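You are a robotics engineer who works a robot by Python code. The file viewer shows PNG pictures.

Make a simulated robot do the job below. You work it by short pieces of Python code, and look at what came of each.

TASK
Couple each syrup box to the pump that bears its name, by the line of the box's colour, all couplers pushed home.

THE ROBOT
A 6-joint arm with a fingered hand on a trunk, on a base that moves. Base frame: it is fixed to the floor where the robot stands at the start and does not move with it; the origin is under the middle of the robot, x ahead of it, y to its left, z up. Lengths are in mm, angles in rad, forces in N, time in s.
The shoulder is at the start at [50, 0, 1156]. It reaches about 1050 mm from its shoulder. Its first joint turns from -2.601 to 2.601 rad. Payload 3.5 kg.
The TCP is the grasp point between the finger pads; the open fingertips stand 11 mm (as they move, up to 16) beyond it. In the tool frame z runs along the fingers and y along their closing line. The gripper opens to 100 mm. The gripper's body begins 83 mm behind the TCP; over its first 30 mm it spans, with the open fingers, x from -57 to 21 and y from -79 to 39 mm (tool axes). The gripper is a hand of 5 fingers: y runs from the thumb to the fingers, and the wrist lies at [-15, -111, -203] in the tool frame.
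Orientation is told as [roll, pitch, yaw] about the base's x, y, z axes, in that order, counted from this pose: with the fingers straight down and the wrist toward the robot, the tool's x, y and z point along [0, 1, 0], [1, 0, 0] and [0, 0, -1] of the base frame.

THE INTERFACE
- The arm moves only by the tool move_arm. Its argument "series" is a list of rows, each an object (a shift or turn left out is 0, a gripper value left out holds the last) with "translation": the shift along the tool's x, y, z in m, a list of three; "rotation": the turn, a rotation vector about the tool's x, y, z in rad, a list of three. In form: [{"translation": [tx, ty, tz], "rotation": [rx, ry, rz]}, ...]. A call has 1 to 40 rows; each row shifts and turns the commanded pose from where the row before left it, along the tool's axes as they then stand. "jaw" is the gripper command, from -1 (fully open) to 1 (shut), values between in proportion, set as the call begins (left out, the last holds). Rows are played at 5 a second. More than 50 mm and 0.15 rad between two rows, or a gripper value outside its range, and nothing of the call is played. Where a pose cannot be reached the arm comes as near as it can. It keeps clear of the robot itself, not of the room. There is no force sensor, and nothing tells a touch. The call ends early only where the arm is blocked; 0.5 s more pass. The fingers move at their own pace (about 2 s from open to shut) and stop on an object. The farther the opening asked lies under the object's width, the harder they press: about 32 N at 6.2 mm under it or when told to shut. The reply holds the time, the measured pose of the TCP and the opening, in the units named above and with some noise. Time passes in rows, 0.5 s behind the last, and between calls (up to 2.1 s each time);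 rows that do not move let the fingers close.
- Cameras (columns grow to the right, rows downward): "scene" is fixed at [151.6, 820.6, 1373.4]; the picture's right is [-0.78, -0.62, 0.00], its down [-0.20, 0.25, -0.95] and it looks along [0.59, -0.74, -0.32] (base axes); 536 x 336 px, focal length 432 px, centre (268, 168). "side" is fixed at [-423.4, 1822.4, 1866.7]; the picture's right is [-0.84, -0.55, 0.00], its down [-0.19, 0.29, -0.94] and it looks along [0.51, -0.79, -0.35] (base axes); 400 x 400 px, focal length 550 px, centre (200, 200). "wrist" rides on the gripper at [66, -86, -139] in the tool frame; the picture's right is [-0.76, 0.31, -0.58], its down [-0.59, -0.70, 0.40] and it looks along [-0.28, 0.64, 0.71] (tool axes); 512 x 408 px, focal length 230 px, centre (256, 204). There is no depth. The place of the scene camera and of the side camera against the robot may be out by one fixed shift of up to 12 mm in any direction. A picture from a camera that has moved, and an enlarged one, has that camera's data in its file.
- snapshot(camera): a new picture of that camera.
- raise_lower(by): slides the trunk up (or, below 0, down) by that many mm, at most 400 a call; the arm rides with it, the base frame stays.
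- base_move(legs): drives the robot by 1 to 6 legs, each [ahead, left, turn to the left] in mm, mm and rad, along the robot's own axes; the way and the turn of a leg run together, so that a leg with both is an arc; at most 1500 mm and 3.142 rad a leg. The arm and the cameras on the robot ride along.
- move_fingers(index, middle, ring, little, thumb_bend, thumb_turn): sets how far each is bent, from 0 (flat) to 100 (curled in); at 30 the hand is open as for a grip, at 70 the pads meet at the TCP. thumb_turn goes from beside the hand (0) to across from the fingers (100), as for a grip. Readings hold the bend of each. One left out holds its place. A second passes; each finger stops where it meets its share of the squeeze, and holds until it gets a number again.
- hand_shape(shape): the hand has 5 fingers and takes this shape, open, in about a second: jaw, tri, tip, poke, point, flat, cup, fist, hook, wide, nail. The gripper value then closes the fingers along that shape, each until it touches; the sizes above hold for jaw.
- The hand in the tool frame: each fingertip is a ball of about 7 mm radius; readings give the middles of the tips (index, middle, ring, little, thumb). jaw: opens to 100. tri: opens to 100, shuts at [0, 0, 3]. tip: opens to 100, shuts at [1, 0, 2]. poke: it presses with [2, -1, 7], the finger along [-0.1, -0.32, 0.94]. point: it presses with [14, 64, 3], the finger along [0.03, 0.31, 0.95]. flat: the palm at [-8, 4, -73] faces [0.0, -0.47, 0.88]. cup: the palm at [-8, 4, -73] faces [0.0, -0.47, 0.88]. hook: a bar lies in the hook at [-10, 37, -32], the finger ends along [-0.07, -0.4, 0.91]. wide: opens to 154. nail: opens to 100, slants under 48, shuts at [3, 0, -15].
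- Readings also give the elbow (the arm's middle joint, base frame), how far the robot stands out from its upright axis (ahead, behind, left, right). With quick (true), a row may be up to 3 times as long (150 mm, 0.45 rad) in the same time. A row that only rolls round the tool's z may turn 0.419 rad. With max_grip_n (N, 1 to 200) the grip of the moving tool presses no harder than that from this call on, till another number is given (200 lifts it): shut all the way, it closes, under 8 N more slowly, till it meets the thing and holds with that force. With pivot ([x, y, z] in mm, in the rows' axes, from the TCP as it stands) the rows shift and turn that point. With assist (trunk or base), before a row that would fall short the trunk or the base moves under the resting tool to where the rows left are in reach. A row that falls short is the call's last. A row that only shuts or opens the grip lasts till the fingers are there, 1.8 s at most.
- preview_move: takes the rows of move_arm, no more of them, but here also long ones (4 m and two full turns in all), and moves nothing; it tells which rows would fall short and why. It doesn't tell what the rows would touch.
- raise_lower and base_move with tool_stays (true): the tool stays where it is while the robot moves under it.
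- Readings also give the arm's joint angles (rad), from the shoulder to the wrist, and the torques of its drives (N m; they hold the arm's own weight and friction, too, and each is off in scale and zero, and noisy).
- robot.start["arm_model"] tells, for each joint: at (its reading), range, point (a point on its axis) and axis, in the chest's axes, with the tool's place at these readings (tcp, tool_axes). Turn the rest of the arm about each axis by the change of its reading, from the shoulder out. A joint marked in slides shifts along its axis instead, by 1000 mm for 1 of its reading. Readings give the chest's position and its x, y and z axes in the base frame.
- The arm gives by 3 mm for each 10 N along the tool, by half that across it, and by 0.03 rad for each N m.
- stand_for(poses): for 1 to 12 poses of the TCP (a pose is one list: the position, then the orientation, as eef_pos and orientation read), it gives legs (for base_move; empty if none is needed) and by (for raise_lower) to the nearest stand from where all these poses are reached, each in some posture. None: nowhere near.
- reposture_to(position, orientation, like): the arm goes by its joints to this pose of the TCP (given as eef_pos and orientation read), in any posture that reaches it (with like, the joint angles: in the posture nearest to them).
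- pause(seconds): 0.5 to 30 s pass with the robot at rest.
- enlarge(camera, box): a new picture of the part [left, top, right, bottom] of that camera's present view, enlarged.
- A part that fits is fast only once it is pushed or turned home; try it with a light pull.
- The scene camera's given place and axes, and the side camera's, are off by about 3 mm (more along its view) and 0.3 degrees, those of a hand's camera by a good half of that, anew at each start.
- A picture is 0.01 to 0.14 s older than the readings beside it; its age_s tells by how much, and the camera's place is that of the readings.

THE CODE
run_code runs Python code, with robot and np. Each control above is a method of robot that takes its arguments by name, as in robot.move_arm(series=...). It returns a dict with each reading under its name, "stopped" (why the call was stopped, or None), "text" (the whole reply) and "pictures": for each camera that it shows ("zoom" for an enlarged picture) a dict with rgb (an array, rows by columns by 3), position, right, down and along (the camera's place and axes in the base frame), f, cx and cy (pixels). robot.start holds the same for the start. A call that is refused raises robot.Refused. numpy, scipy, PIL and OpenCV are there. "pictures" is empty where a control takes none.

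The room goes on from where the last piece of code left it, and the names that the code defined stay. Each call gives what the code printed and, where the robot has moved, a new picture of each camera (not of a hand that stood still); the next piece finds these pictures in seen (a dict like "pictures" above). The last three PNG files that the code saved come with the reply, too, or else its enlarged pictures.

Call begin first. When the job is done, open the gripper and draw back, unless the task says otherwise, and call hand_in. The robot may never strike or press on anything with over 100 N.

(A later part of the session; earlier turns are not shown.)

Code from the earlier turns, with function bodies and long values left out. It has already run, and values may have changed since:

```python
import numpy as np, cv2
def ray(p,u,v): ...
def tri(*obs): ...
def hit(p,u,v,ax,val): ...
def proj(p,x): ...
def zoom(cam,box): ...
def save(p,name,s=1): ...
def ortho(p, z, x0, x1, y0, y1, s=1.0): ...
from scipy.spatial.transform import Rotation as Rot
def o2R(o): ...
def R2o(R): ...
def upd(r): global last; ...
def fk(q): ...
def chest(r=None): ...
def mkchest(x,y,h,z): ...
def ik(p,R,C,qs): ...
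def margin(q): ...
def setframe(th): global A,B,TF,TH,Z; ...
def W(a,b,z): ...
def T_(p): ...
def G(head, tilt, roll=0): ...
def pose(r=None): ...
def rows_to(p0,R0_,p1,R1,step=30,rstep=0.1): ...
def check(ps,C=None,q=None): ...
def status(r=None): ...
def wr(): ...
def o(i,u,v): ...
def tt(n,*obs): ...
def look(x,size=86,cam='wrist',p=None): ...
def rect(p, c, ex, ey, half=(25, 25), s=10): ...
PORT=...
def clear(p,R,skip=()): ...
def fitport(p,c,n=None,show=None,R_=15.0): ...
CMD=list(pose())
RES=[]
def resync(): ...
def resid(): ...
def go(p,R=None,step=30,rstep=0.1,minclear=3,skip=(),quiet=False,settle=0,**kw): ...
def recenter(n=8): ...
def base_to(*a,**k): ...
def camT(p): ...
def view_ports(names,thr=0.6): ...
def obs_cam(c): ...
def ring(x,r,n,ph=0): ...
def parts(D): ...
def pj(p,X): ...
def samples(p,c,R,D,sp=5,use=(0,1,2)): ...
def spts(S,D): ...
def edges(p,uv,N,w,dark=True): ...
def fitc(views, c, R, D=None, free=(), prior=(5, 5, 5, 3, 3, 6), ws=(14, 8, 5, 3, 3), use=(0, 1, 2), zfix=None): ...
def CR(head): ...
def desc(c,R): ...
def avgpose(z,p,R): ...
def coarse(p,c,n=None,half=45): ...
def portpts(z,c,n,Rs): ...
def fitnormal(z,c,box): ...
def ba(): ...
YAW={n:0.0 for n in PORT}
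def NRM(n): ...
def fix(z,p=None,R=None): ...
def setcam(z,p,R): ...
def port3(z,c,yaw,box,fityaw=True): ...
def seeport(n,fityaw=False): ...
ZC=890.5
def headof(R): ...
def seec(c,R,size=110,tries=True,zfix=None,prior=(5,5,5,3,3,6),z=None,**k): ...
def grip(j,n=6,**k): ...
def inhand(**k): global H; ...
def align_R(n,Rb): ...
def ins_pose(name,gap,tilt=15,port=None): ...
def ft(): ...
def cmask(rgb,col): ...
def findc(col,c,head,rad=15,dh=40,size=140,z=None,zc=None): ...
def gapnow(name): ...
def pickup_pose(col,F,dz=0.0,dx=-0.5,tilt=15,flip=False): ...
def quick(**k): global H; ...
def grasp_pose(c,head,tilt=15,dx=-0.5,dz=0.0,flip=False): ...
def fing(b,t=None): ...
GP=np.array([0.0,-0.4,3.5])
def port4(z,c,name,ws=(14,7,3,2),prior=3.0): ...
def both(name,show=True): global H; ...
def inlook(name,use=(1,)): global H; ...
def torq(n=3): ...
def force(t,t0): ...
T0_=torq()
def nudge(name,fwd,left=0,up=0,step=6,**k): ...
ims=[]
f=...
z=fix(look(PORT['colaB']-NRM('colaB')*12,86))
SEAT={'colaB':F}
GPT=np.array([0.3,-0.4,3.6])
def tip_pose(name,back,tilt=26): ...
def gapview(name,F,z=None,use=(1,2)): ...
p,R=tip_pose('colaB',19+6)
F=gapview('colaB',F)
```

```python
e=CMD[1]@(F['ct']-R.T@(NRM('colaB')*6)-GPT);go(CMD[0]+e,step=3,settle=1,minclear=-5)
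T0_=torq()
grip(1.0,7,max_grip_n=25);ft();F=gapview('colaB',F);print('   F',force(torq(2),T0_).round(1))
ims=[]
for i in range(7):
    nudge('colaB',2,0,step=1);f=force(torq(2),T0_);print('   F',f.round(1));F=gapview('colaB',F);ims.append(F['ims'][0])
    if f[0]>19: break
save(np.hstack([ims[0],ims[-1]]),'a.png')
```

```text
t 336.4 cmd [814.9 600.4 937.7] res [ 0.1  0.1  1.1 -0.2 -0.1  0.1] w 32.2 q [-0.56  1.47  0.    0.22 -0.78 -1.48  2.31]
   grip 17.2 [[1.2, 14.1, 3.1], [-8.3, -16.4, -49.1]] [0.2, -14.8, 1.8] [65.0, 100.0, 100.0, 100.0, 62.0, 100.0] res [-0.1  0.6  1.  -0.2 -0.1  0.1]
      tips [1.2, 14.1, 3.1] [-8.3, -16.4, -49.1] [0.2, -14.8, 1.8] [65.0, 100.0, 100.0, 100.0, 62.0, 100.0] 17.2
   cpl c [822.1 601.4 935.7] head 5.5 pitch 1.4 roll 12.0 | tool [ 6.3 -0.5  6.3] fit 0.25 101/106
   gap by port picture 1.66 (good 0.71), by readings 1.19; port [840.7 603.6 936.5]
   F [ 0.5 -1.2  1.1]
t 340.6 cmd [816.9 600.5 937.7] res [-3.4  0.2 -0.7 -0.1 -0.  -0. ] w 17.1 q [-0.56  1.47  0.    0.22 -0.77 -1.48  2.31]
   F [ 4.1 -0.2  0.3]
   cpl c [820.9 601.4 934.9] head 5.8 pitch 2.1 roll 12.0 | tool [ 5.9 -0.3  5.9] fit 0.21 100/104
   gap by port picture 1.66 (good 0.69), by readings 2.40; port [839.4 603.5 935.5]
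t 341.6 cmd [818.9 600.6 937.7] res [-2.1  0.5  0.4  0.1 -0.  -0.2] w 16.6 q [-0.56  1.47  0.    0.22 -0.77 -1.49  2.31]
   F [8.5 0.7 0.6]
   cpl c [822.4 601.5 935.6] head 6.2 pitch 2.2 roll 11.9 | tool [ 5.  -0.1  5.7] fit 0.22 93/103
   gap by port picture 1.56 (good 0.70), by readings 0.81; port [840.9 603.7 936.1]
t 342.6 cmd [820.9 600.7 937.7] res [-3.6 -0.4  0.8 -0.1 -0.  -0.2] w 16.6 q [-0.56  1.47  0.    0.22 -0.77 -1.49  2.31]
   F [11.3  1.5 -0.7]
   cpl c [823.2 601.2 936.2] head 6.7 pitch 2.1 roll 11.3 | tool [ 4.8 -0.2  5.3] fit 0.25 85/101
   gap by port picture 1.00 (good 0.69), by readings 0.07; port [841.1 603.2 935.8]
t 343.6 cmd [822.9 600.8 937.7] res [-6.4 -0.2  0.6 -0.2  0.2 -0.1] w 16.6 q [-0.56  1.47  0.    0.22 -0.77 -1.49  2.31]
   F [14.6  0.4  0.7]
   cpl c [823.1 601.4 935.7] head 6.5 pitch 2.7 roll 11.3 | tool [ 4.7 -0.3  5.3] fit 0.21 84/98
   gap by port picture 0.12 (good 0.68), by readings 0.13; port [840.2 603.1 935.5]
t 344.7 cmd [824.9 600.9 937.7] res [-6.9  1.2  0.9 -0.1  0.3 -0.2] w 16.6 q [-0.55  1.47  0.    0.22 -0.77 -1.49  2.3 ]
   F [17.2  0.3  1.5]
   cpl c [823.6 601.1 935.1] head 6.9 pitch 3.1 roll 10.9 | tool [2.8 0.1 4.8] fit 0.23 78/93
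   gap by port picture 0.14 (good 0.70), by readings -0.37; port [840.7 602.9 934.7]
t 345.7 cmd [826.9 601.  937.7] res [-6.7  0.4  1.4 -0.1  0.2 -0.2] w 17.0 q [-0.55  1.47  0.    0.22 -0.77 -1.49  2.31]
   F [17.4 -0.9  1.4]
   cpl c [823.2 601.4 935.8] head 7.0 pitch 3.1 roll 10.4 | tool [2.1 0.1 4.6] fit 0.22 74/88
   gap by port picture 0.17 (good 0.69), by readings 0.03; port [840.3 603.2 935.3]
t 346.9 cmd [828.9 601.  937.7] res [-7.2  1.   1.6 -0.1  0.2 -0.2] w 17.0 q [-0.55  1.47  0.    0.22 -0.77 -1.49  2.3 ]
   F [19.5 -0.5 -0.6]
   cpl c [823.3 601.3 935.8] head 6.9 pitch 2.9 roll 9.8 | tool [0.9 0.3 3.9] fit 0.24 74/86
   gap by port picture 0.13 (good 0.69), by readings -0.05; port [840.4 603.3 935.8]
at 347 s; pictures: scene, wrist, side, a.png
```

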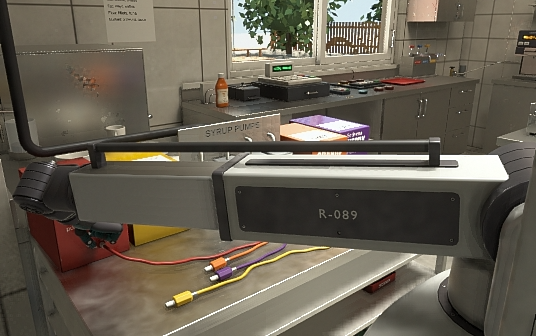

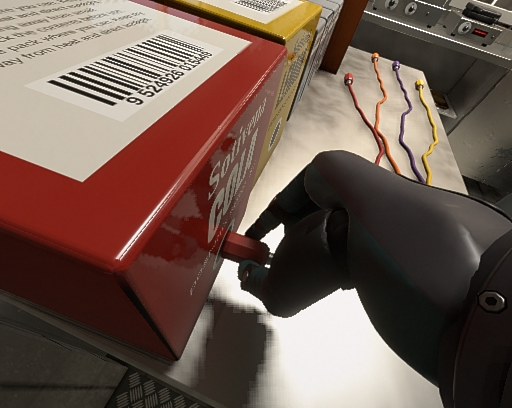

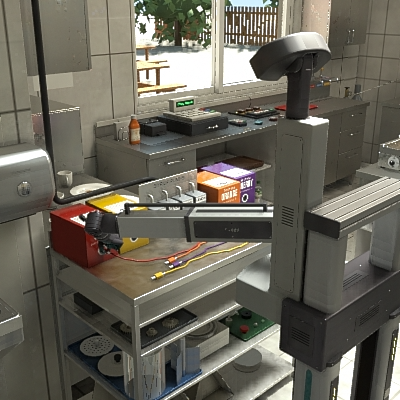

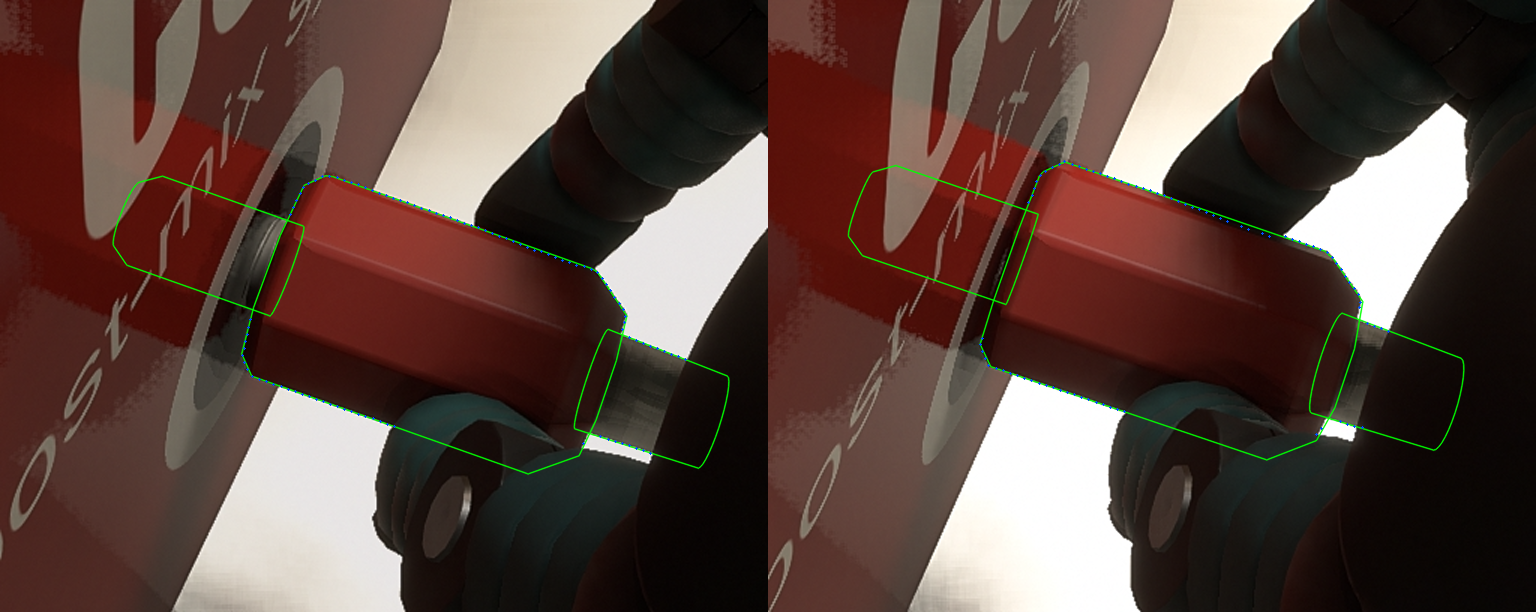

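```python
nudge('colaB',-7.5,0,step=2);f=force(torq(2),T0_);print('   F',f.round(1));F=gapview('colaB',F)
for i in range(4):
    nudge('colaB',-1.5,0,step=1);f=force(torq(2),T0_);print('   F',f.round(1));F=gapview('colaB',F)
    if f[0]<-4: break
nudge('colaB',2.0,0,step=1);grip(0.25,6);F=gapview('colaB',F);save(F['ims'][0],'a.png');SEAT['colaB']=F
```

```text
t 348.3 cmd [821.4 600.7 937.7] res [-2.2  1.4  0.9 -0.1 -0.1 -0.2] w 16.9 q [-0.56  1.47  0.    0.22 -0.77 -1.48  2.31]
   F [ 5.7 -1.3 -0.8]
   cpl c [823.4 602.3 935.9] head 6.6 pitch 3.0 roll 9.8 | tool [ 2.9 -0.1  4.1] fit 0.24 78/91
   gap by port picture 0.27 (good 0.69), by readings -0.15; port [840.6 603.9 935.4]
t 349.3 cmd [819.9 600.6 937.7] res [-1.1  1.4 -0.2 -0.1 -0.1 -0.1] w 16.4 q [-0.56  1.47  0.    0.22 -0.78 -1.48  2.31]
   F [ 0.2 -1.2  0.2]
   cpl c [823.2 602.1 935.5] head 6.4 pitch 3.1 roll 9.9 | tool [ 3.7 -0.5  4. ] fit 0.23 77/89
   gap by port picture 0.32 (good 0.68), by readings -0.01; port [840.5 603.5 934.8]
t 350.3 cmd [818.4 600.5 937.7] res [ 0.2  1.4 -0.2 -0.1 -0.1 -0.1] w 14.9 q [-0.56  1.47  0.    0.22 -0.78 -1.48  2.31]
   F [-2.6 -0.5 -0. ]
   cpl c [823.2 602.2 935.4] head 6.3 pitch 3.3 roll 9.7 | tool [ 3.9 -0.6  4.1] fit 0.24 76/88
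   gap by port picture 0.38 (good 0.69), by readings 0.06; port [840.5 603.5 934.8]
t 351.3 cmd [816.9 600.5 937.7] res [ 0.9  0.3  0.4 -0.1 -0.1  0.1] w 14.6 q [-0.56  1.47  0.    0.22 -0.78 -1.48  2.31]
   F [-4.9 -1.7  0.5]
   cpl c [822.4 602.4 936.1] head 6.4 pitch 3.0 roll 9.4 | tool [ 4.1 -0.8  4.2] fit 0.23 79/91
   gap by port picture 0.42 (good 0.69), by readings 0.79; port [839.8 603.9 935.6]
t 352.3 cmd [818.9 600.6 937.7] res [-0.7  0.1  0.3 -0.1 -0.1 -0.1] w 14.6 q [-0.56  1.47  0.    0.22 -0.78 -1.48  2.31]
   grip 41.4 [[0.1, 26.1, 2.8], [-8.9, -12.4, -32.3]] [0.7, -27.2, 2.6] [54.0, 91.0, 94.0, 96.0, 55.0, 100.0] res [-1.3 -0.1  0.2 -0.1 -0.1  0.1]
   cpl c [822.4 602.3 935.5] head 5.7 pitch 2.4 roll 7.9 | tool [ 4.1 -1.1  4.6] fit 0.18 119/125
   gap by port picture 0.45 (good 0.69), by readings 0.85; port [839.8 603.9 935.6]
at 355 s; pictures: scene, wrist, side, a.png
```

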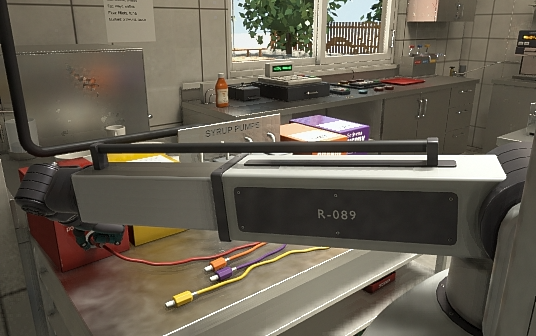

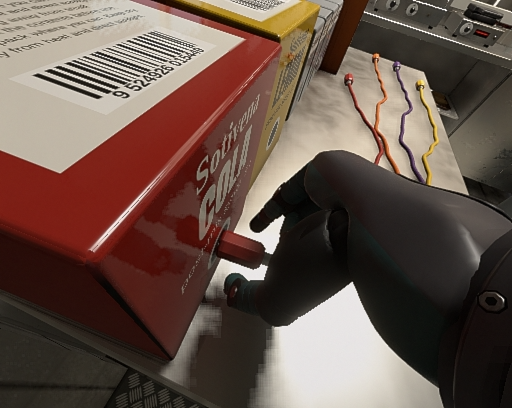

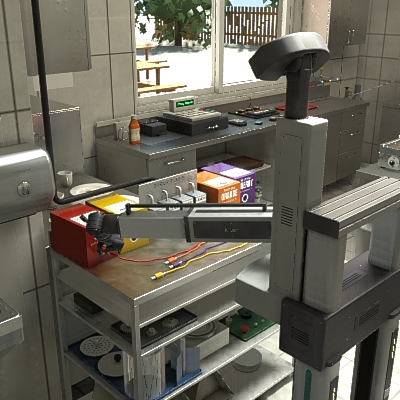

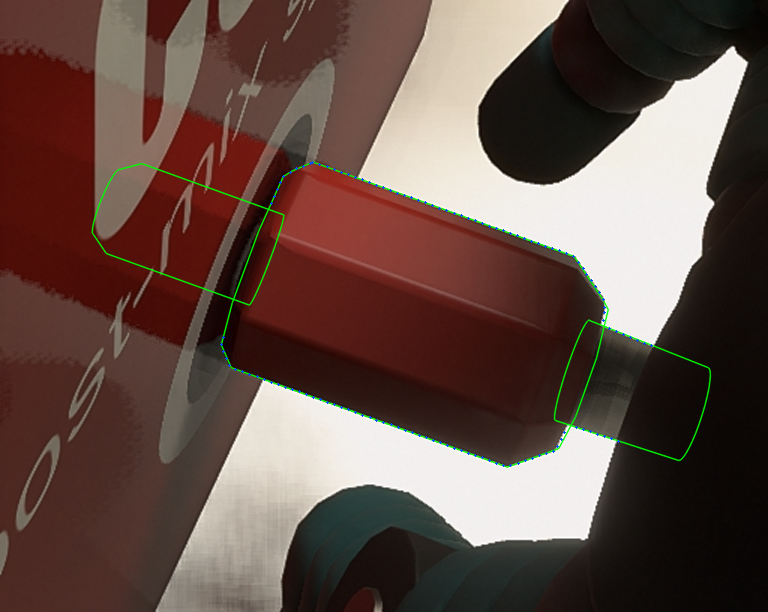

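```python
go(CMD[0]+Z*40-A*8,step=12,minclear=-5);go(W(740,560,1030),G(40,15))
upd(robot.hand_shape(shape='tri'));grip(0.22,2)
base_to(0,150)
def survey(views=((690,380,1060),(690,80,1060),(680,-230,1060)),s=1.3):
    acc=None
    for p in views:
        go(W(*p),G(90,0),settle=1,quiet=True);z=fix(wr())
        im=rect(z,W(700,190,884),-B,-A,(540,210),s).astype(float)
        m=np.zeros(z['rgb'].shape[:2],np.uint8);m[2:-2,2:-2]=255
        cv2.fillPoly(m,[np.array([[232,228],[262,180],[305,160],[325,143],[512,195],[512,408],[425,408],[330,305],[280,335],[215,295],[218,262]],np.int32)],0)
        zz=dict(z);zz['rgb']=m;mm=rect(zz,W(700,190,884),-B,-A,(540,210),s)/255.
        us=(np.arange(im.shape[1])+.5)/s-540;b=190-us;cb=T_(z['position'])[1]
        w=(mm>0.99)*np.exp(-((b-cb)/70)**2/2*0.999)[None]+(mm>0.99)*1e-12
        if acc is None: acc=im;W_=w
        else: k=w>W_;acc[k]=im[k];W_=np.maximum(w,W_)
    im=acc.astype(np.uint8).copy()
    for b in range(-300,701,100):
        u=int((190-b+540)*s);cv2.line(im,(u,0),(u,12),(0,255,0),1);cv2.putText(im,str(b),(u-15,25),0,0.45,(0,255,0),1)
    for a in range(500,901,50):
        v=int((700-a+210)*s);cv2.line(im,(0,v),(12,v),(0,255,0),1);cv2.putText(im,str(a),(14,v+5),0,0.45,(0,255,0),1)
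    return im
def s2w(u,v,s=1.3): return W(700+210-v/s,190+540-u/s,ZC)
save(survey(((690,520,1060),(690,300,1060),(690,50,1060),(680,-230,1060))),'a.png')
```

```text
t 355.7 cmd [810.9 600.6 977.7] res [-1.3 -0.  -0.5 -0.1 -0.1  0.1] w 41.4 q [-0.56  1.53  0.    0.21 -0.77 -1.53  2.27]
t 357.6 cmd [ 740.  560. 1030.] res [-1.5  0.4  1.6 -0.3  0.   0.3] w 41.4 q [-0.48  1.64  0.    0.08 -0.6  -1.29  1.5 ]
   grip 38.8 [[8.3, 27.3, 3.9], [-8.9, 26.2, 3.9]] [0.1, -27.9, 3.3] [54.0, 55.0, 93.0, 96.0, 55.0, 100.0] res [-1.4  0.1  1.4 -0.3 -0.  -0. ]
base [  2.713 154.447   0.   ] -0.226 None
t 362.5 abz [ 666.6  373.2 1030.6] w 38.8 q [-0.48  1.64  0.    0.08 -0.6  -1.29  1.51] stopped None
at 373 s; pictures: scene, wrist, side, a.png
```

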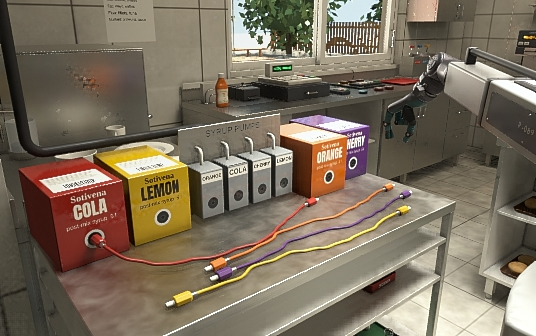

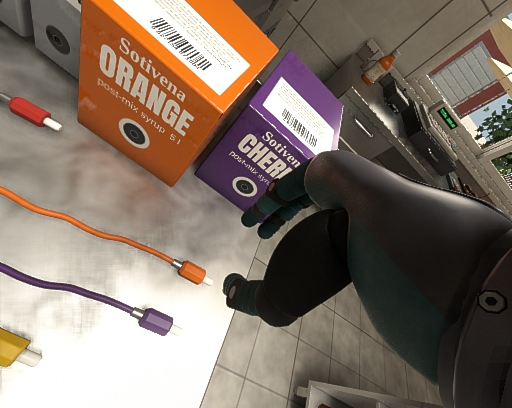

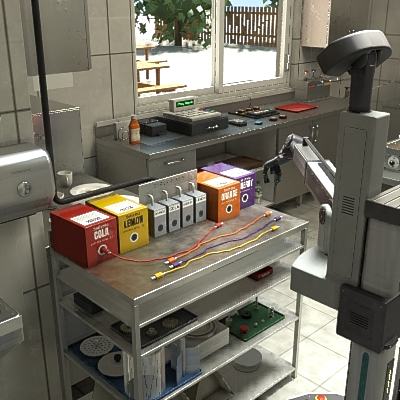

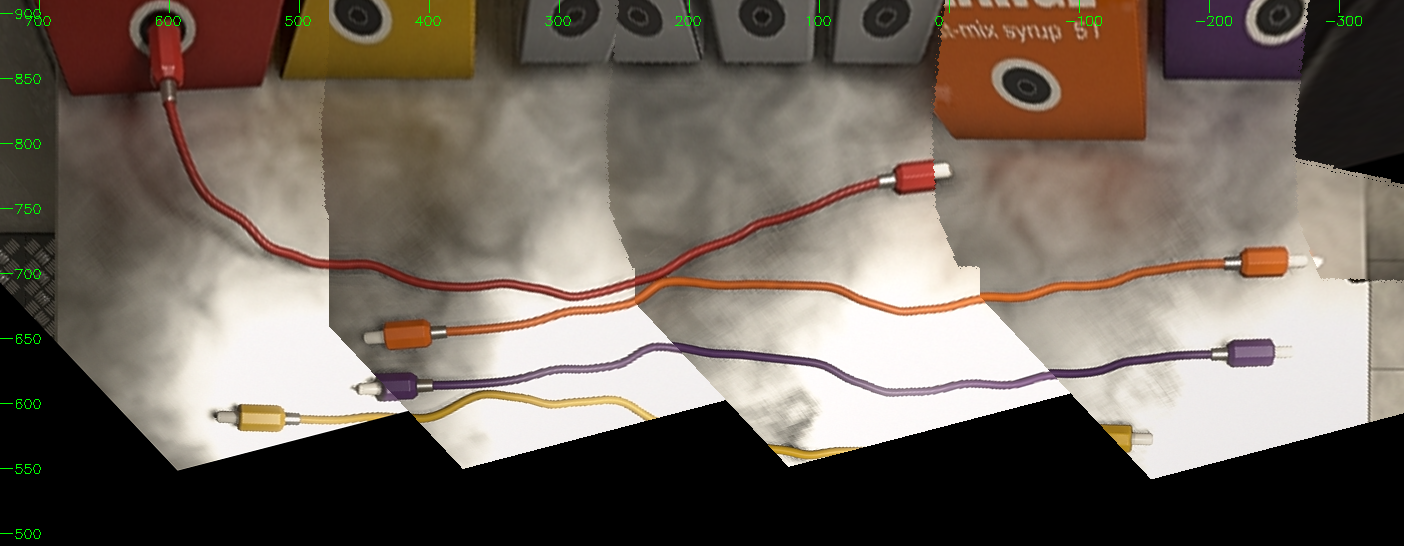

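```python
go(W(690,300,1000),G(90,10));go(W(660,390,940),G(90,15),settle=2,jaw=0.40)
F=findc('orange',W(653,416,ZC),95,rad=8,dh=8);Fp=findc('purple',W(613,427,ZC),92,rad=8,dh=8)
save(np.hstack(F['ims']+Fp['ims']),'a.png');print(np.mean(RES[-6:],0))
```

```text
t 377.4 cmd [ 690.  300. 1000.] res [ 1.9  0.2 -1.8  0.1  0.2  0.1] w 38.8 q [-0.18  1.59  0.    0.06  0.04 -0.93  0.22]
t 378.7 cmd [660. 390. 940.] res [ 2.8  0.4  0.6 -0.2 -0.1 -0.1] w 30.4 q [-0.32  1.48  0.    0.05  0.   -0.78  0.41]
   found c [651.4 414.7 890.1] head 94.7 pitch 0.0 roll -0.3 | tool [ 10.4 -10.5  54.9] fit 0.24 115/116
   found c [612.3 425.1 890.6] head 91.9 pitch -0.4 roll 0.0 | tool [ 20.5 -49.7  57. ] fit 0.26 141/152
[ 1.535  0.406 -0.983  0.13   0.009 -0.087]
at 379 s; pictures: scene, wrist, side, a.png
```

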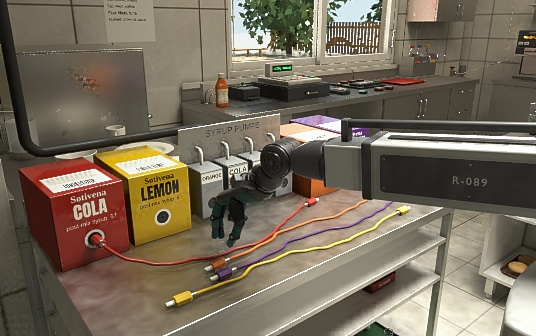

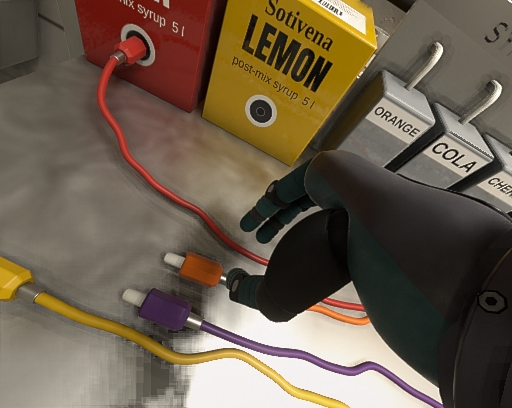

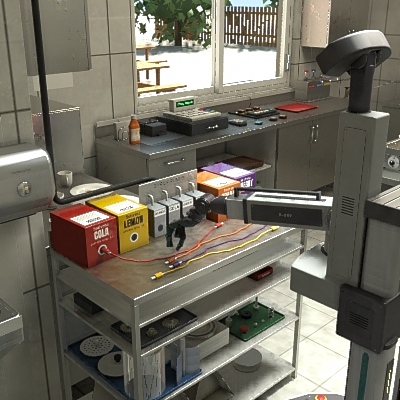

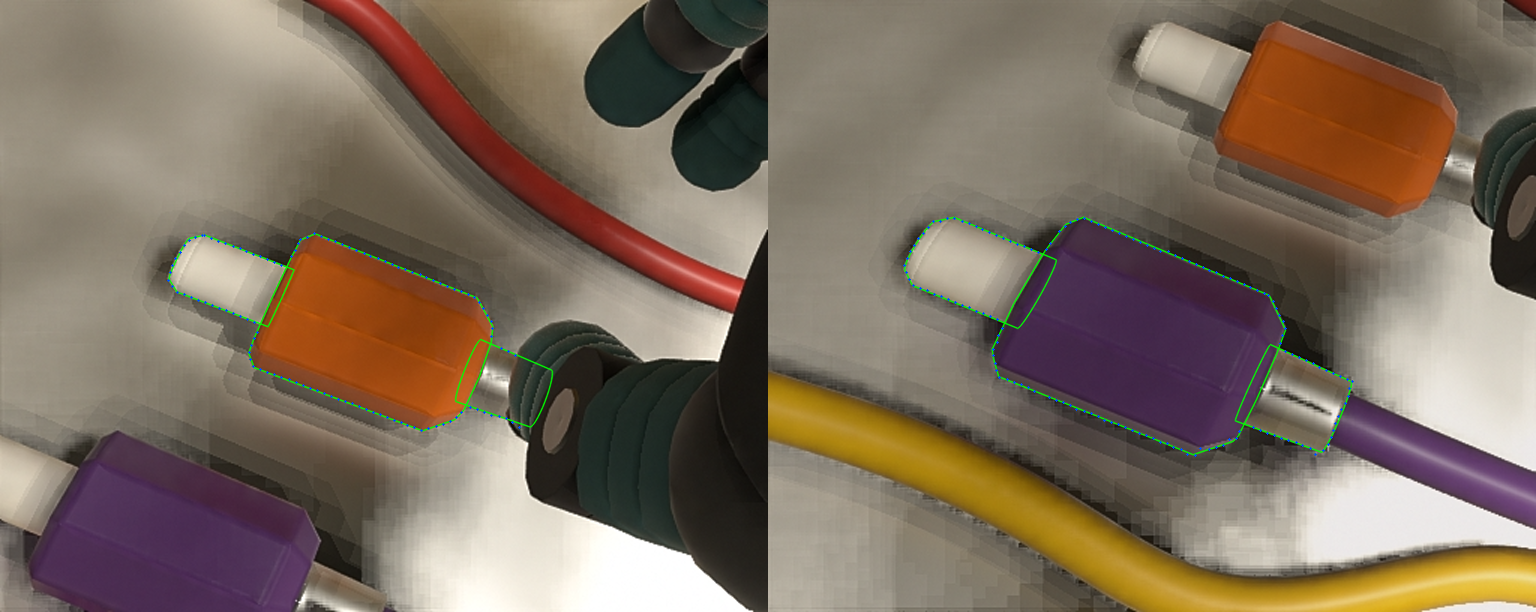

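```python
recenter(5)
def pickup_pose(F,dz=1.1,dx=-2.5,tilt=15,flip=False,gp=None,**k):
    global GP
    GP=np.array([0.0,-0.4,3.5]) if gp is None else gp
    c=np.r_[F['c'][:2],ZC];h=headof(F['R']);p,R=grasp_pose(c,h,tilt=tilt,dx=dx,dz=dz,flip=flip);want=R.T@(c-p);Rc=F['R']
    go(p+Z*35,R,step=20,settle=0,quiet=True,**k);go(p+Z*18,R,step=10,settle=2,quiet=True)
    F=seec(c,Rc,prior=(4,4,2,1,1,5));e=R@(F['ct']-want)+Z*18;print('   off',T_(e).round(1))
    if F['n']<0.7*F['N'] or np.linalg.norm(e)>6: save(F['ims'][0],'a.png');raise Exception('look')
    e[2]=0;go(p+e+Z*18,quiet=True);go(p+e+Z*3,R,step=6,settle=2)
    F=seec(c,Rc,prior=(4,4,2,1,1,5));e=R@(F['ct']-want);print('   correction',T_(e).round(1))
    if F['n']<0.6*F['N'] or np.linalg.norm(e)>7: save(F['ims'][0],'a.png');raise Exception('look')
    e[2]=np.clip(e[2],-4.5,-1.5)
    go(CMD[0]+e,R,step=3,settle=2)
    F=seec(c,Rc,prior=(4,4,2,1,1,5));print('   want',want.round(1));return F
H=pickup_pose(F,jaw=0.48);save(H['ims'][0],'a.png');save(look(H['c'],70,'scene'),'b.png',1.5);ft()
```

```text
recentered [ 1.54  0.42 -1.18  0.16  0.01 -0.09]
   cpl c [650.9 415.  890.9] head 94.6 pitch -0.2 roll -0.4 | tool [-3.8 -0.6 24. ] fit 0.25 118/120
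   off [-0.2 -0.8 -1.7]
t 382.2 cmd [651.9 410.5 898. ] res [-0.2 -0.6  2.1 -0.2 -0.1  0.1] w 25.7 q [-0.35  1.4   0.    0.06  0.06 -0.71  0.32]
   cpl c [650.3 415.  891.3] head 94.7 pitch -0.3 roll -0.3 | tool [ 1.9 -0.8 10.2] fit 0.26 130/145
   correction [-0.5  1.1 -4.9]
t 383.1 cmd [651.4 411.6 893.5] res [-0.2  0.1  1.6 -0.2 -0.1  0.1] w 25.8 q [-0.35  1.39  0.    0.06  0.06 -0.7   0.32]
   cpl c [650.2 414.6 890.7] head 94.6 pitch -0.3 roll -0.0 | tool [ 1.8 -0.4  5.1] fit 0.43 132/153
   want [ 2.1 -0.4  5.2]
      tips [7.1, 19.2, 3.5] [-8.6, 20.4, 3.6] [0.5, -20.8, 2.8] [59.0, 60.0, 94.0, 96.0, 59.0, 100.0] 25.8
at 383 s; pictures: scene, wrist, side, a.png, b.png
```

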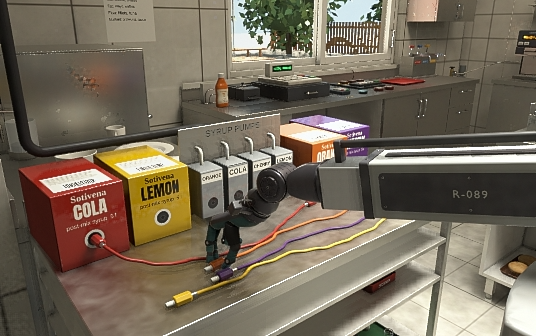

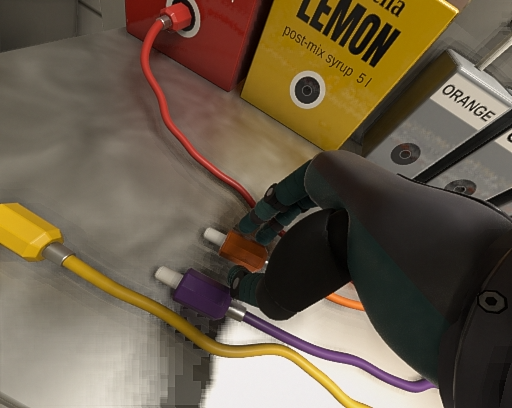

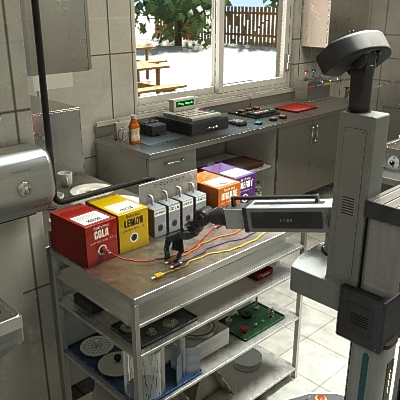

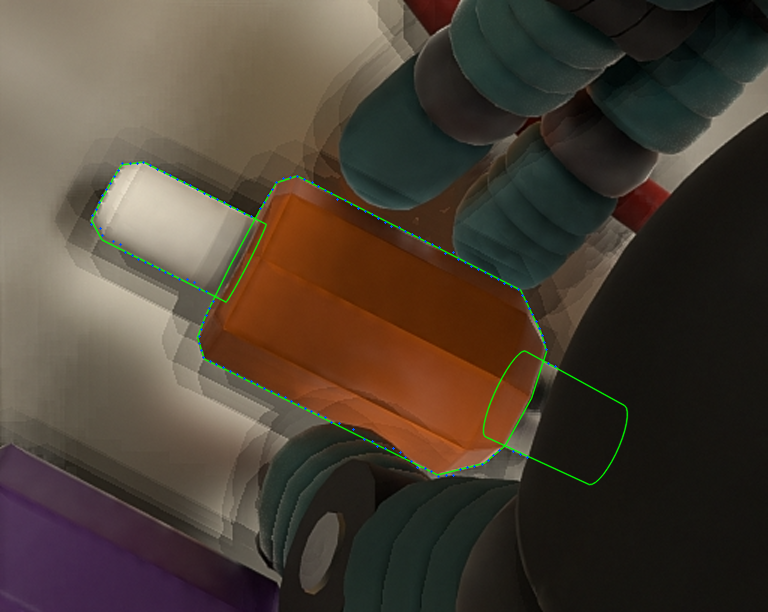

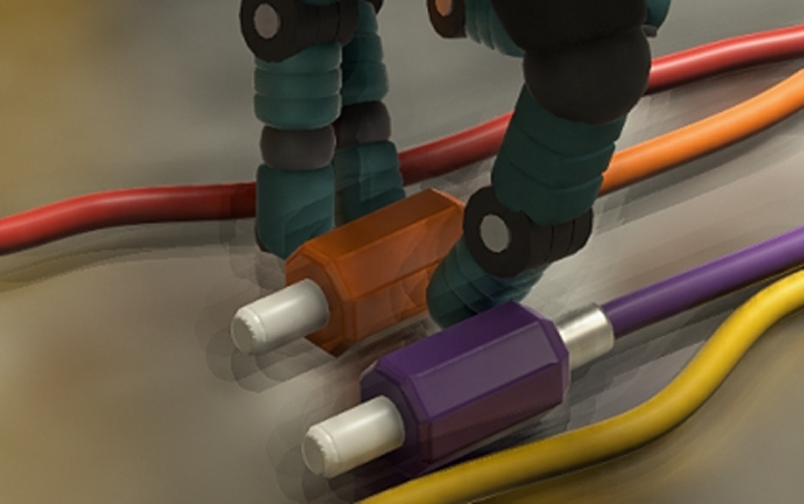

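```python
def take(n=18):
    grip(1.0,5,max_grip_n=n);upd(robot.move_fingers(little=100));ft();quick()
take()
go(CMD[0]+Z*12,step=6,settle=1);quick()
go(CMD[0]+Z*45,step=12,settle=1);quick()
go(W(735,375,950),G(62,15),step=14,settle=1);quick()
go(W(765,325,942),G(28,15),step=14,settle=1);quick();ft()
save(H['ims'][0],'a.png')
```

```text
grip 16.0 [[9.2, 15.0, 1.5], [-8.7, 15.1, 4.5]] [0.0, -15.3, 2.1] [65.0, 64.0, 100.0, 100.0, 63.0, 100.0] res [-0.2 -0.   1.5 -0.2 -0.1  0.1]
      tips [9.2, 15.0, 1.5] [-8.7, 15.1, 4.5] [0.0, -15.3, 2.1] [65.0, 64.0, 100.0, 100.0, 63.0, 100.0] 15.7
   t 386.0 c [650.2 414.6 890.9] head 94.0 pitch -3.0 roll 3.0 | tool [ 1.9 -0.4  4.7] 119/133 w 15.7
t 386.7 cmd [651.4 411.6 905.5] res [-0.6  0.8  1.8 -0.2 -0.1  0.1] w 15.7 q [-0.35  1.41  0.    0.06  0.06 -0.73  0.32]
   t 386.7 c [650.1 414.8 903.6] head 94.7 pitch -2.3 roll 4.5 | tool [ 1.9 -0.5  4.7] 121/133 w 15.7
t 387.9 cmd [651.4 411.6 950.5] res [-0.4  1.3  1.3 -0.2 -0.1  0.1] w 15.7 q [-0.35  1.5   0.    0.05  0.05 -0.81  0.33]
   t 387.9 c [649.6 414.7 947.2] head 94.0 pitch -3.2 roll 5.4 | tool [ 1.8 -0.3  4.9] 113/134 w 15.7
t 389.9 cmd [735. 375. 950.] res [ 0.2 -0.1  2.2  0.  -0.3  0.2] w 15.7 q [-0.36  1.5   0.    0.12 -0.41 -0.92  1.09]
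   t 389.9 c [735.6 377.9 948. ] head 61.2 pitch -3.1 roll 4.4 | tool [ 1.9 -0.5  4.8] 122/136 w 15.7
t 391.5 cmd [765. 325. 942.] res [ 0.3  0.7  2.4 -0.  -0.3  0.3] w 15.7 q [-0.37  1.5   0.    0.17 -0.65 -1.23  1.68]
   t 391.5 c [767.3 326.9 939.8] head 27.7 pitch -3.0 roll 4.1 | tool [ 1.8 -0.5  4.8] 122/134 w 15.7
      tips [9.3, 15.3, 3.4] [-8.7, 15.1, 4.5] [0.0, -15.3, 2.1] [65.0, 64.0, 100.0, 100.0, 63.0, 100.0] 15.7
at 392 s; pictures: scene, wrist, side, a.png
```

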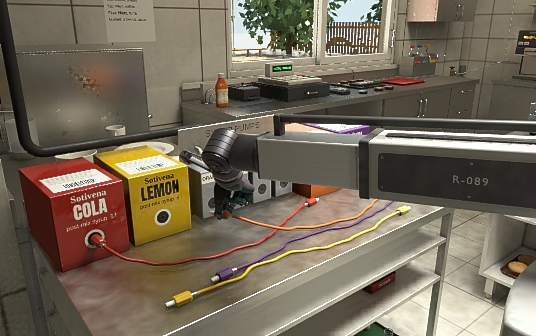

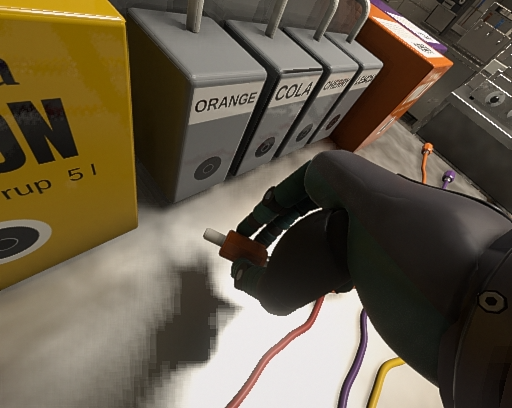

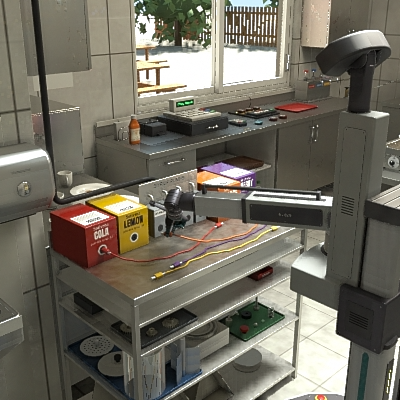

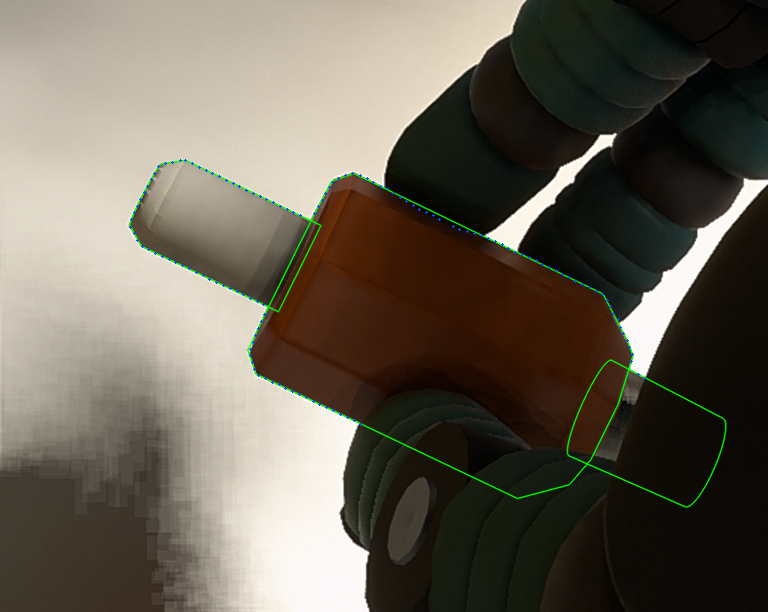

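```python
def approach(name,tilt=15):
    p,R=ins_pose(name,30,tilt);go(p,R,step=10,settle=2);quick()
    p,R=ins_pose(name,24,tilt);go(p,R,step=10,settle=2)
    c,d,g_=both(name)
    for gp in (12,3):
        if abs(d[1])>5 or abs(d[2])>5 or g_<0.6: raise Exception('look')
        nudge(name,d[0]-gp,d[1],d[2],step=4);c,d,g_=both(name)
    for i in range(2):
        if max(abs(d[1]),abs(d[2]))<0.7: break
        nudge(name,0,d[1]*.8,d[2]*.8,step=4);c,d,g_=both(name)
    return d
d=approach('orP')
```

```text
t 393.0 cmd [783.2 300.  939. ] res [ 1.5  0.3  1.3 -0.3 -0.  -0. ] w 15.6 q [-0.37  1.49  0.    0.23 -0.72 -1.49  2.1 ]
   t 393.0 c [786.6 300.3 936. ] head 1.0 pitch -0.7 roll 4.0 | tool [ 1.6 -0.4  5. ] 124/135 w 15.6
t 393.7 cmd [789.3 300.2 939.2] res [ 2.  -0.5  0.8 -0.1  0.2  0.1] w 15.6 q [-0.37  1.49  0.    0.23 -0.71 -1.49  2.11]
   t 393.7 c [793.  300.5 935.9] head 0.4 pitch -0.6 roll 3.9 | tool [ 1.5 -0.3  5.2] 124/136 w 15.6
   port [849.5 301.3 935.6] good 0.99 | gap 23.9 left 0.59 up 0.10 | by readings 23.4 -0.1 -0.6
t 395.3 cmd [801.2 300.8 939.3] res [ 0.9  0.5  2.8 -0.1  0.3  0.1] w 15.6 q [-0.36  1.49  0.    0.24 -0.71 -1.49  2.11]
   t 395.3 c [803.9 302.8 936.9] head 1.1 pitch 0.0 roll 3.9 | tool [ 1.3 -0.3  5.4] 119/139 w 15.6
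   port [849.3 301.8 935.8] good 1.00 | gap 12.7 left -1.57 up -1.10 | by readings 12.5 -2.8 -1.9
t 396.9 cmd [810.9 299.2 938.2] res [ 0.9  1.4  2.4 -0.1  0.3  0.1] w 15.6 q [-0.36  1.49  0.    0.25 -0.71 -1.49  2.1 ]
   t 396.9 c [814.  301.6 935.3] head 3.1 pitch 3.9 roll 4.9 | tool [ 1.2 -0.3  5.7] 122/138 w 15.6
   port [849.4 302.5 935.7] good 1.00 | gap 2.8 left -0.85 up -1.88 | by readings 2.5 -2.7 -2.6
t 397.7 cmd [810.9 298.5 936.7] res [ 0.4 -0.8  0.7 -0.1  0.2  0.2] w 15.6 q [-0.35  1.49  0.    0.25 -0.71 -1.48  2.1 ]
   t 397.7 c [813.3 298.3 932.8] head 3.1 pitch 4.2 roll 5.4 | tool [ 1.2 -0.3  5.6] 124/136 w 15.6
   port [848.9 301.1 935.4] good 0.99 | gap 3.0 left 1.08 up 0.23 | by readings 3.2 0.6 -0.2
t 398.6 cmd [810.9 299.4 936.9] res [ 1.1  1.6  2.5 -0.1  0.2  0.2] w 15.6 q [-0.36  1.49  0.    0.25 -0.71 -1.49  2.1 ]
   t 398.6 c [814.2 301.3 934.1] head 3.2 pitch 4.4 roll 5.5 | tool [ 1.2 -0.4  5.7] 122/136 w 15.6
   port [849.5 302.3 936.3] good 1.00 | gap 2.8 left -0.82 up -0.28 | by readings 2.4 -2.5 -1.6
at 399 s; pictures: scene, wrist, side, a.png
```

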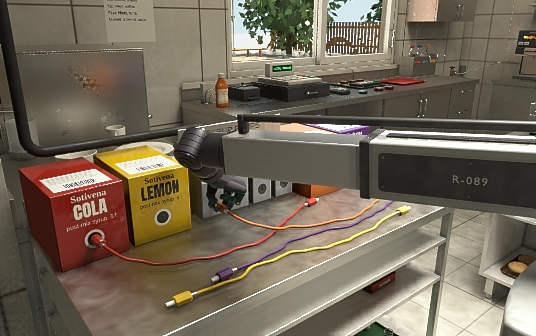

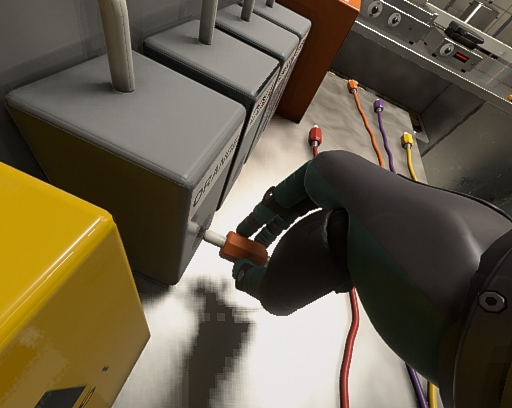

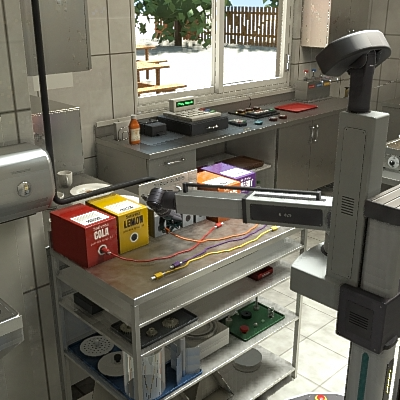

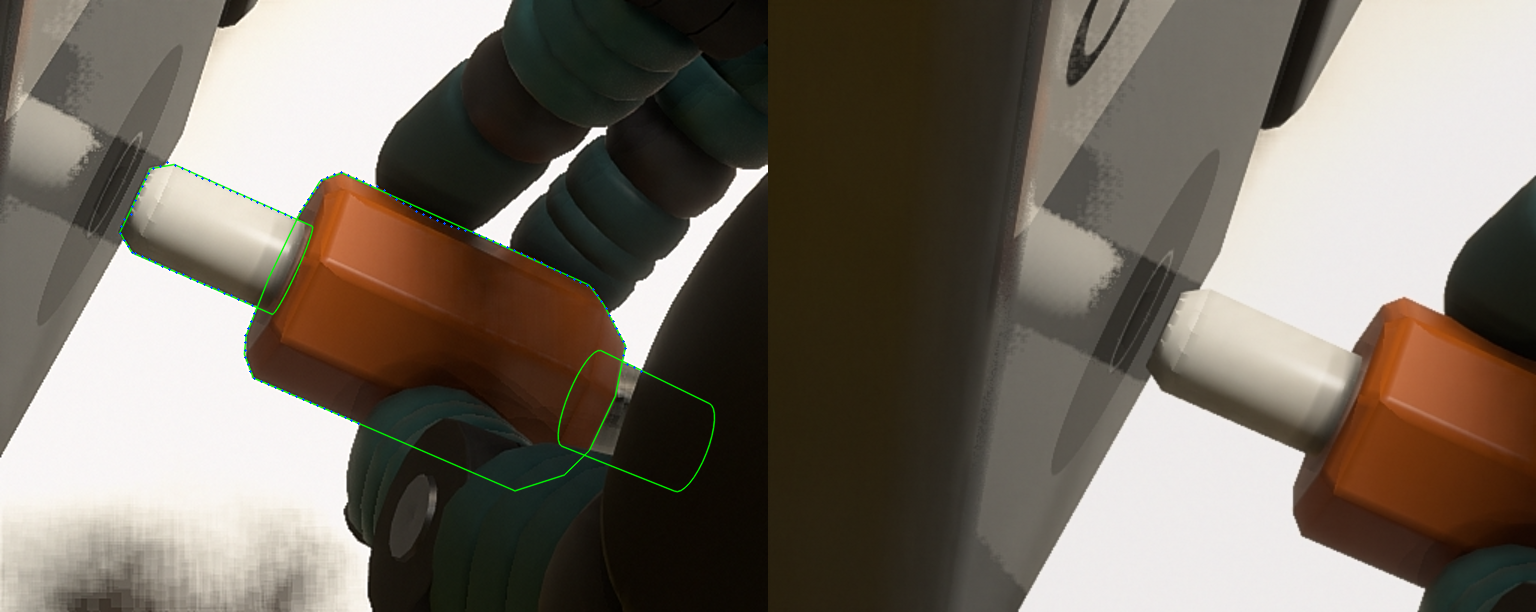

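```python
def push(name,d,lat0=None,fmax=16.5):
    global T0_,H
    n=NRM(name);lat=np.cross(Z,n);T0_=torq();ims=[]
    ax=H['R'][:,0];off=np.array([ax@lat,ax[2]])*32.7
    nudge(name,d[0]+4,np.clip(d[1],-1,1)*0.6 if lat0 is None else lat0,np.clip(d[2],-1,1)*0.7,step=2.5,quiet=True)
    f=force(torq(2),T0_);print('   F',f.round(1));ims.append(inlook(name))
    if f[0]>6: print('resists at the mouth');save(ims[-1],'a.png');return False
    adv=0
    while adv<24:
        s=3 if f[0]<9 else 2;k=s/12*0.7 if adv<12 else 0
        nudge(name,s,off[0]*k,off[1]*k,step=1.5,quiet=True);adv+=s
        f=force(torq(2),T0_);print('   adv',adv,'F',f.round(1));ims.append(inlook(name))
        if f[0]>fmax: break
    save(np.hstack([ims[len(ims)//2],ims[-1]]),'a.png');return True
ok=push('orP',d,lat0=-0.2)
```

```text
F [3.4 1.  0.1]
   t 400.5 c [817.2 299.6 932.9] head 4.6 pitch 4.6 roll 5.3 | tool [ 0.4 -0.1  5.9] 68/80 | shoulder gap 14.9 left 1.0 up 2.1 tq [0.0, 17.74, 0.73, 3.29, -0.41, 0.54, 0.17]
   adv 3 F [8.4 2.5 0.7]
   t 401.7 c [817.4 298.8 933. ] head 6.7 pitch 4.9 roll 5.3 | tool [-0.9  0.3  6. ] 68/80 | shoulder gap 14.7 left 1.7 up 1.9 tq [-1.31, 20.17, 0.75, 8.35, -0.68, 1.73, 0.26]
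   adv 6 F [11.8  4.3  1.3]
   t 402.9 c [817.2 298.9 932.9] head 7.3 pitch 5.5 roll 6.3 | tool [-2.8  0.6  5.5] 66/80 | shoulder gap 14.9 left 1.7 up 2.1 tq [-2.2, 20.94, 0.67, 12.14, -0.68, 2.52, 0.43]
   adv 8 F [13.6  4.6  1.3]
   t 403.9 c [817.3 298.  932.5] head 9.8 pitch 5.4 roll 8.5 | tool [-4.8  0.8  5.2] 67/80 | shoulder gap 14.8 left 2.5 up 2.5 tq [-2.91, 21.58, 1.13, 14.28, -0.79, 2.84, 0.44]
   adv 10 F [ 4.2  3.4 -0.3]
   t 404.9 c [820.5 297.3 933.4] head 5.9 pitch 5.0 roll 12.4 | tool [-6.3  1.1  5.1] 55/68 | shoulder gap 11.6 left 3.3 up 1.6 tq [-2.61, 18.12, 1.43, 5.09, -0.08, 0.85, 0.03]
   adv 13 F [4.1 3.  0.1]
   t 406.1 c [823.6 298.  933.4] head 5.5 pitch 3.1 roll 13.2 | tool [-6.5  1.3  5.4] 58/65 | shoulder gap 8.5 left 2.5 up 1.6 tq [-1.63, 18.33, 0.5, 4.74, -0.17, 0.86, 0.05]
   adv 16 F [ 7.8  1.7 -0.9]
   t 407.3 c [825.2 298.5 933.1] head 4.4 pitch 1.6 roll 12.8 | tool [-7.2  1.6  6. ] 59/65 | shoulder gap 6.9 left 2.0 up 1.9 tq [-0.39, 18.31, 0.84, 7.54, -0.46, 1.52, 0.21]
   adv 19 F [13.3  1.6 -2.9]
   t 408.6 c [825.7 298.6 933.4] head 4.2 pitch 0.5 roll 12.7 | tool [-8.5  1.7  5.7] 58/64 | shoulder gap 6.4 left 2.0 up 1.6 tq [0.35, 18.04, 0.87, 13.05, -0.7, 2.42, 0.34]
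   adv 21 F [14.4  1.6 -2.6]
   t 409.7 c [826.  299.4 934.1] head 4.0 pitch -0.0 roll 13.1 | tool [-9.4  1.4  4.9] 58/63 | shoulder gap 6.1 left 1.2 up 0.9 tq [0.72, 18.28, 1.46, 14.45, -0.77, 2.62, 0.32]
   adv 23 F [16.8  1.3 -3. ]
   t 410.7 c [826.  299.3 934.1] head 3.9 pitch -0.4 roll 13.3 | tool [-10.    1.5   4.8] 55/61 | shoulder gap 6.1 left 1.3 up 0.9 tq [1.08, 18.85, 0.07, 16.16, -0.99, 3.08, 0.28]
at 411 s; pictures: scene, wrist, side, a.png
```

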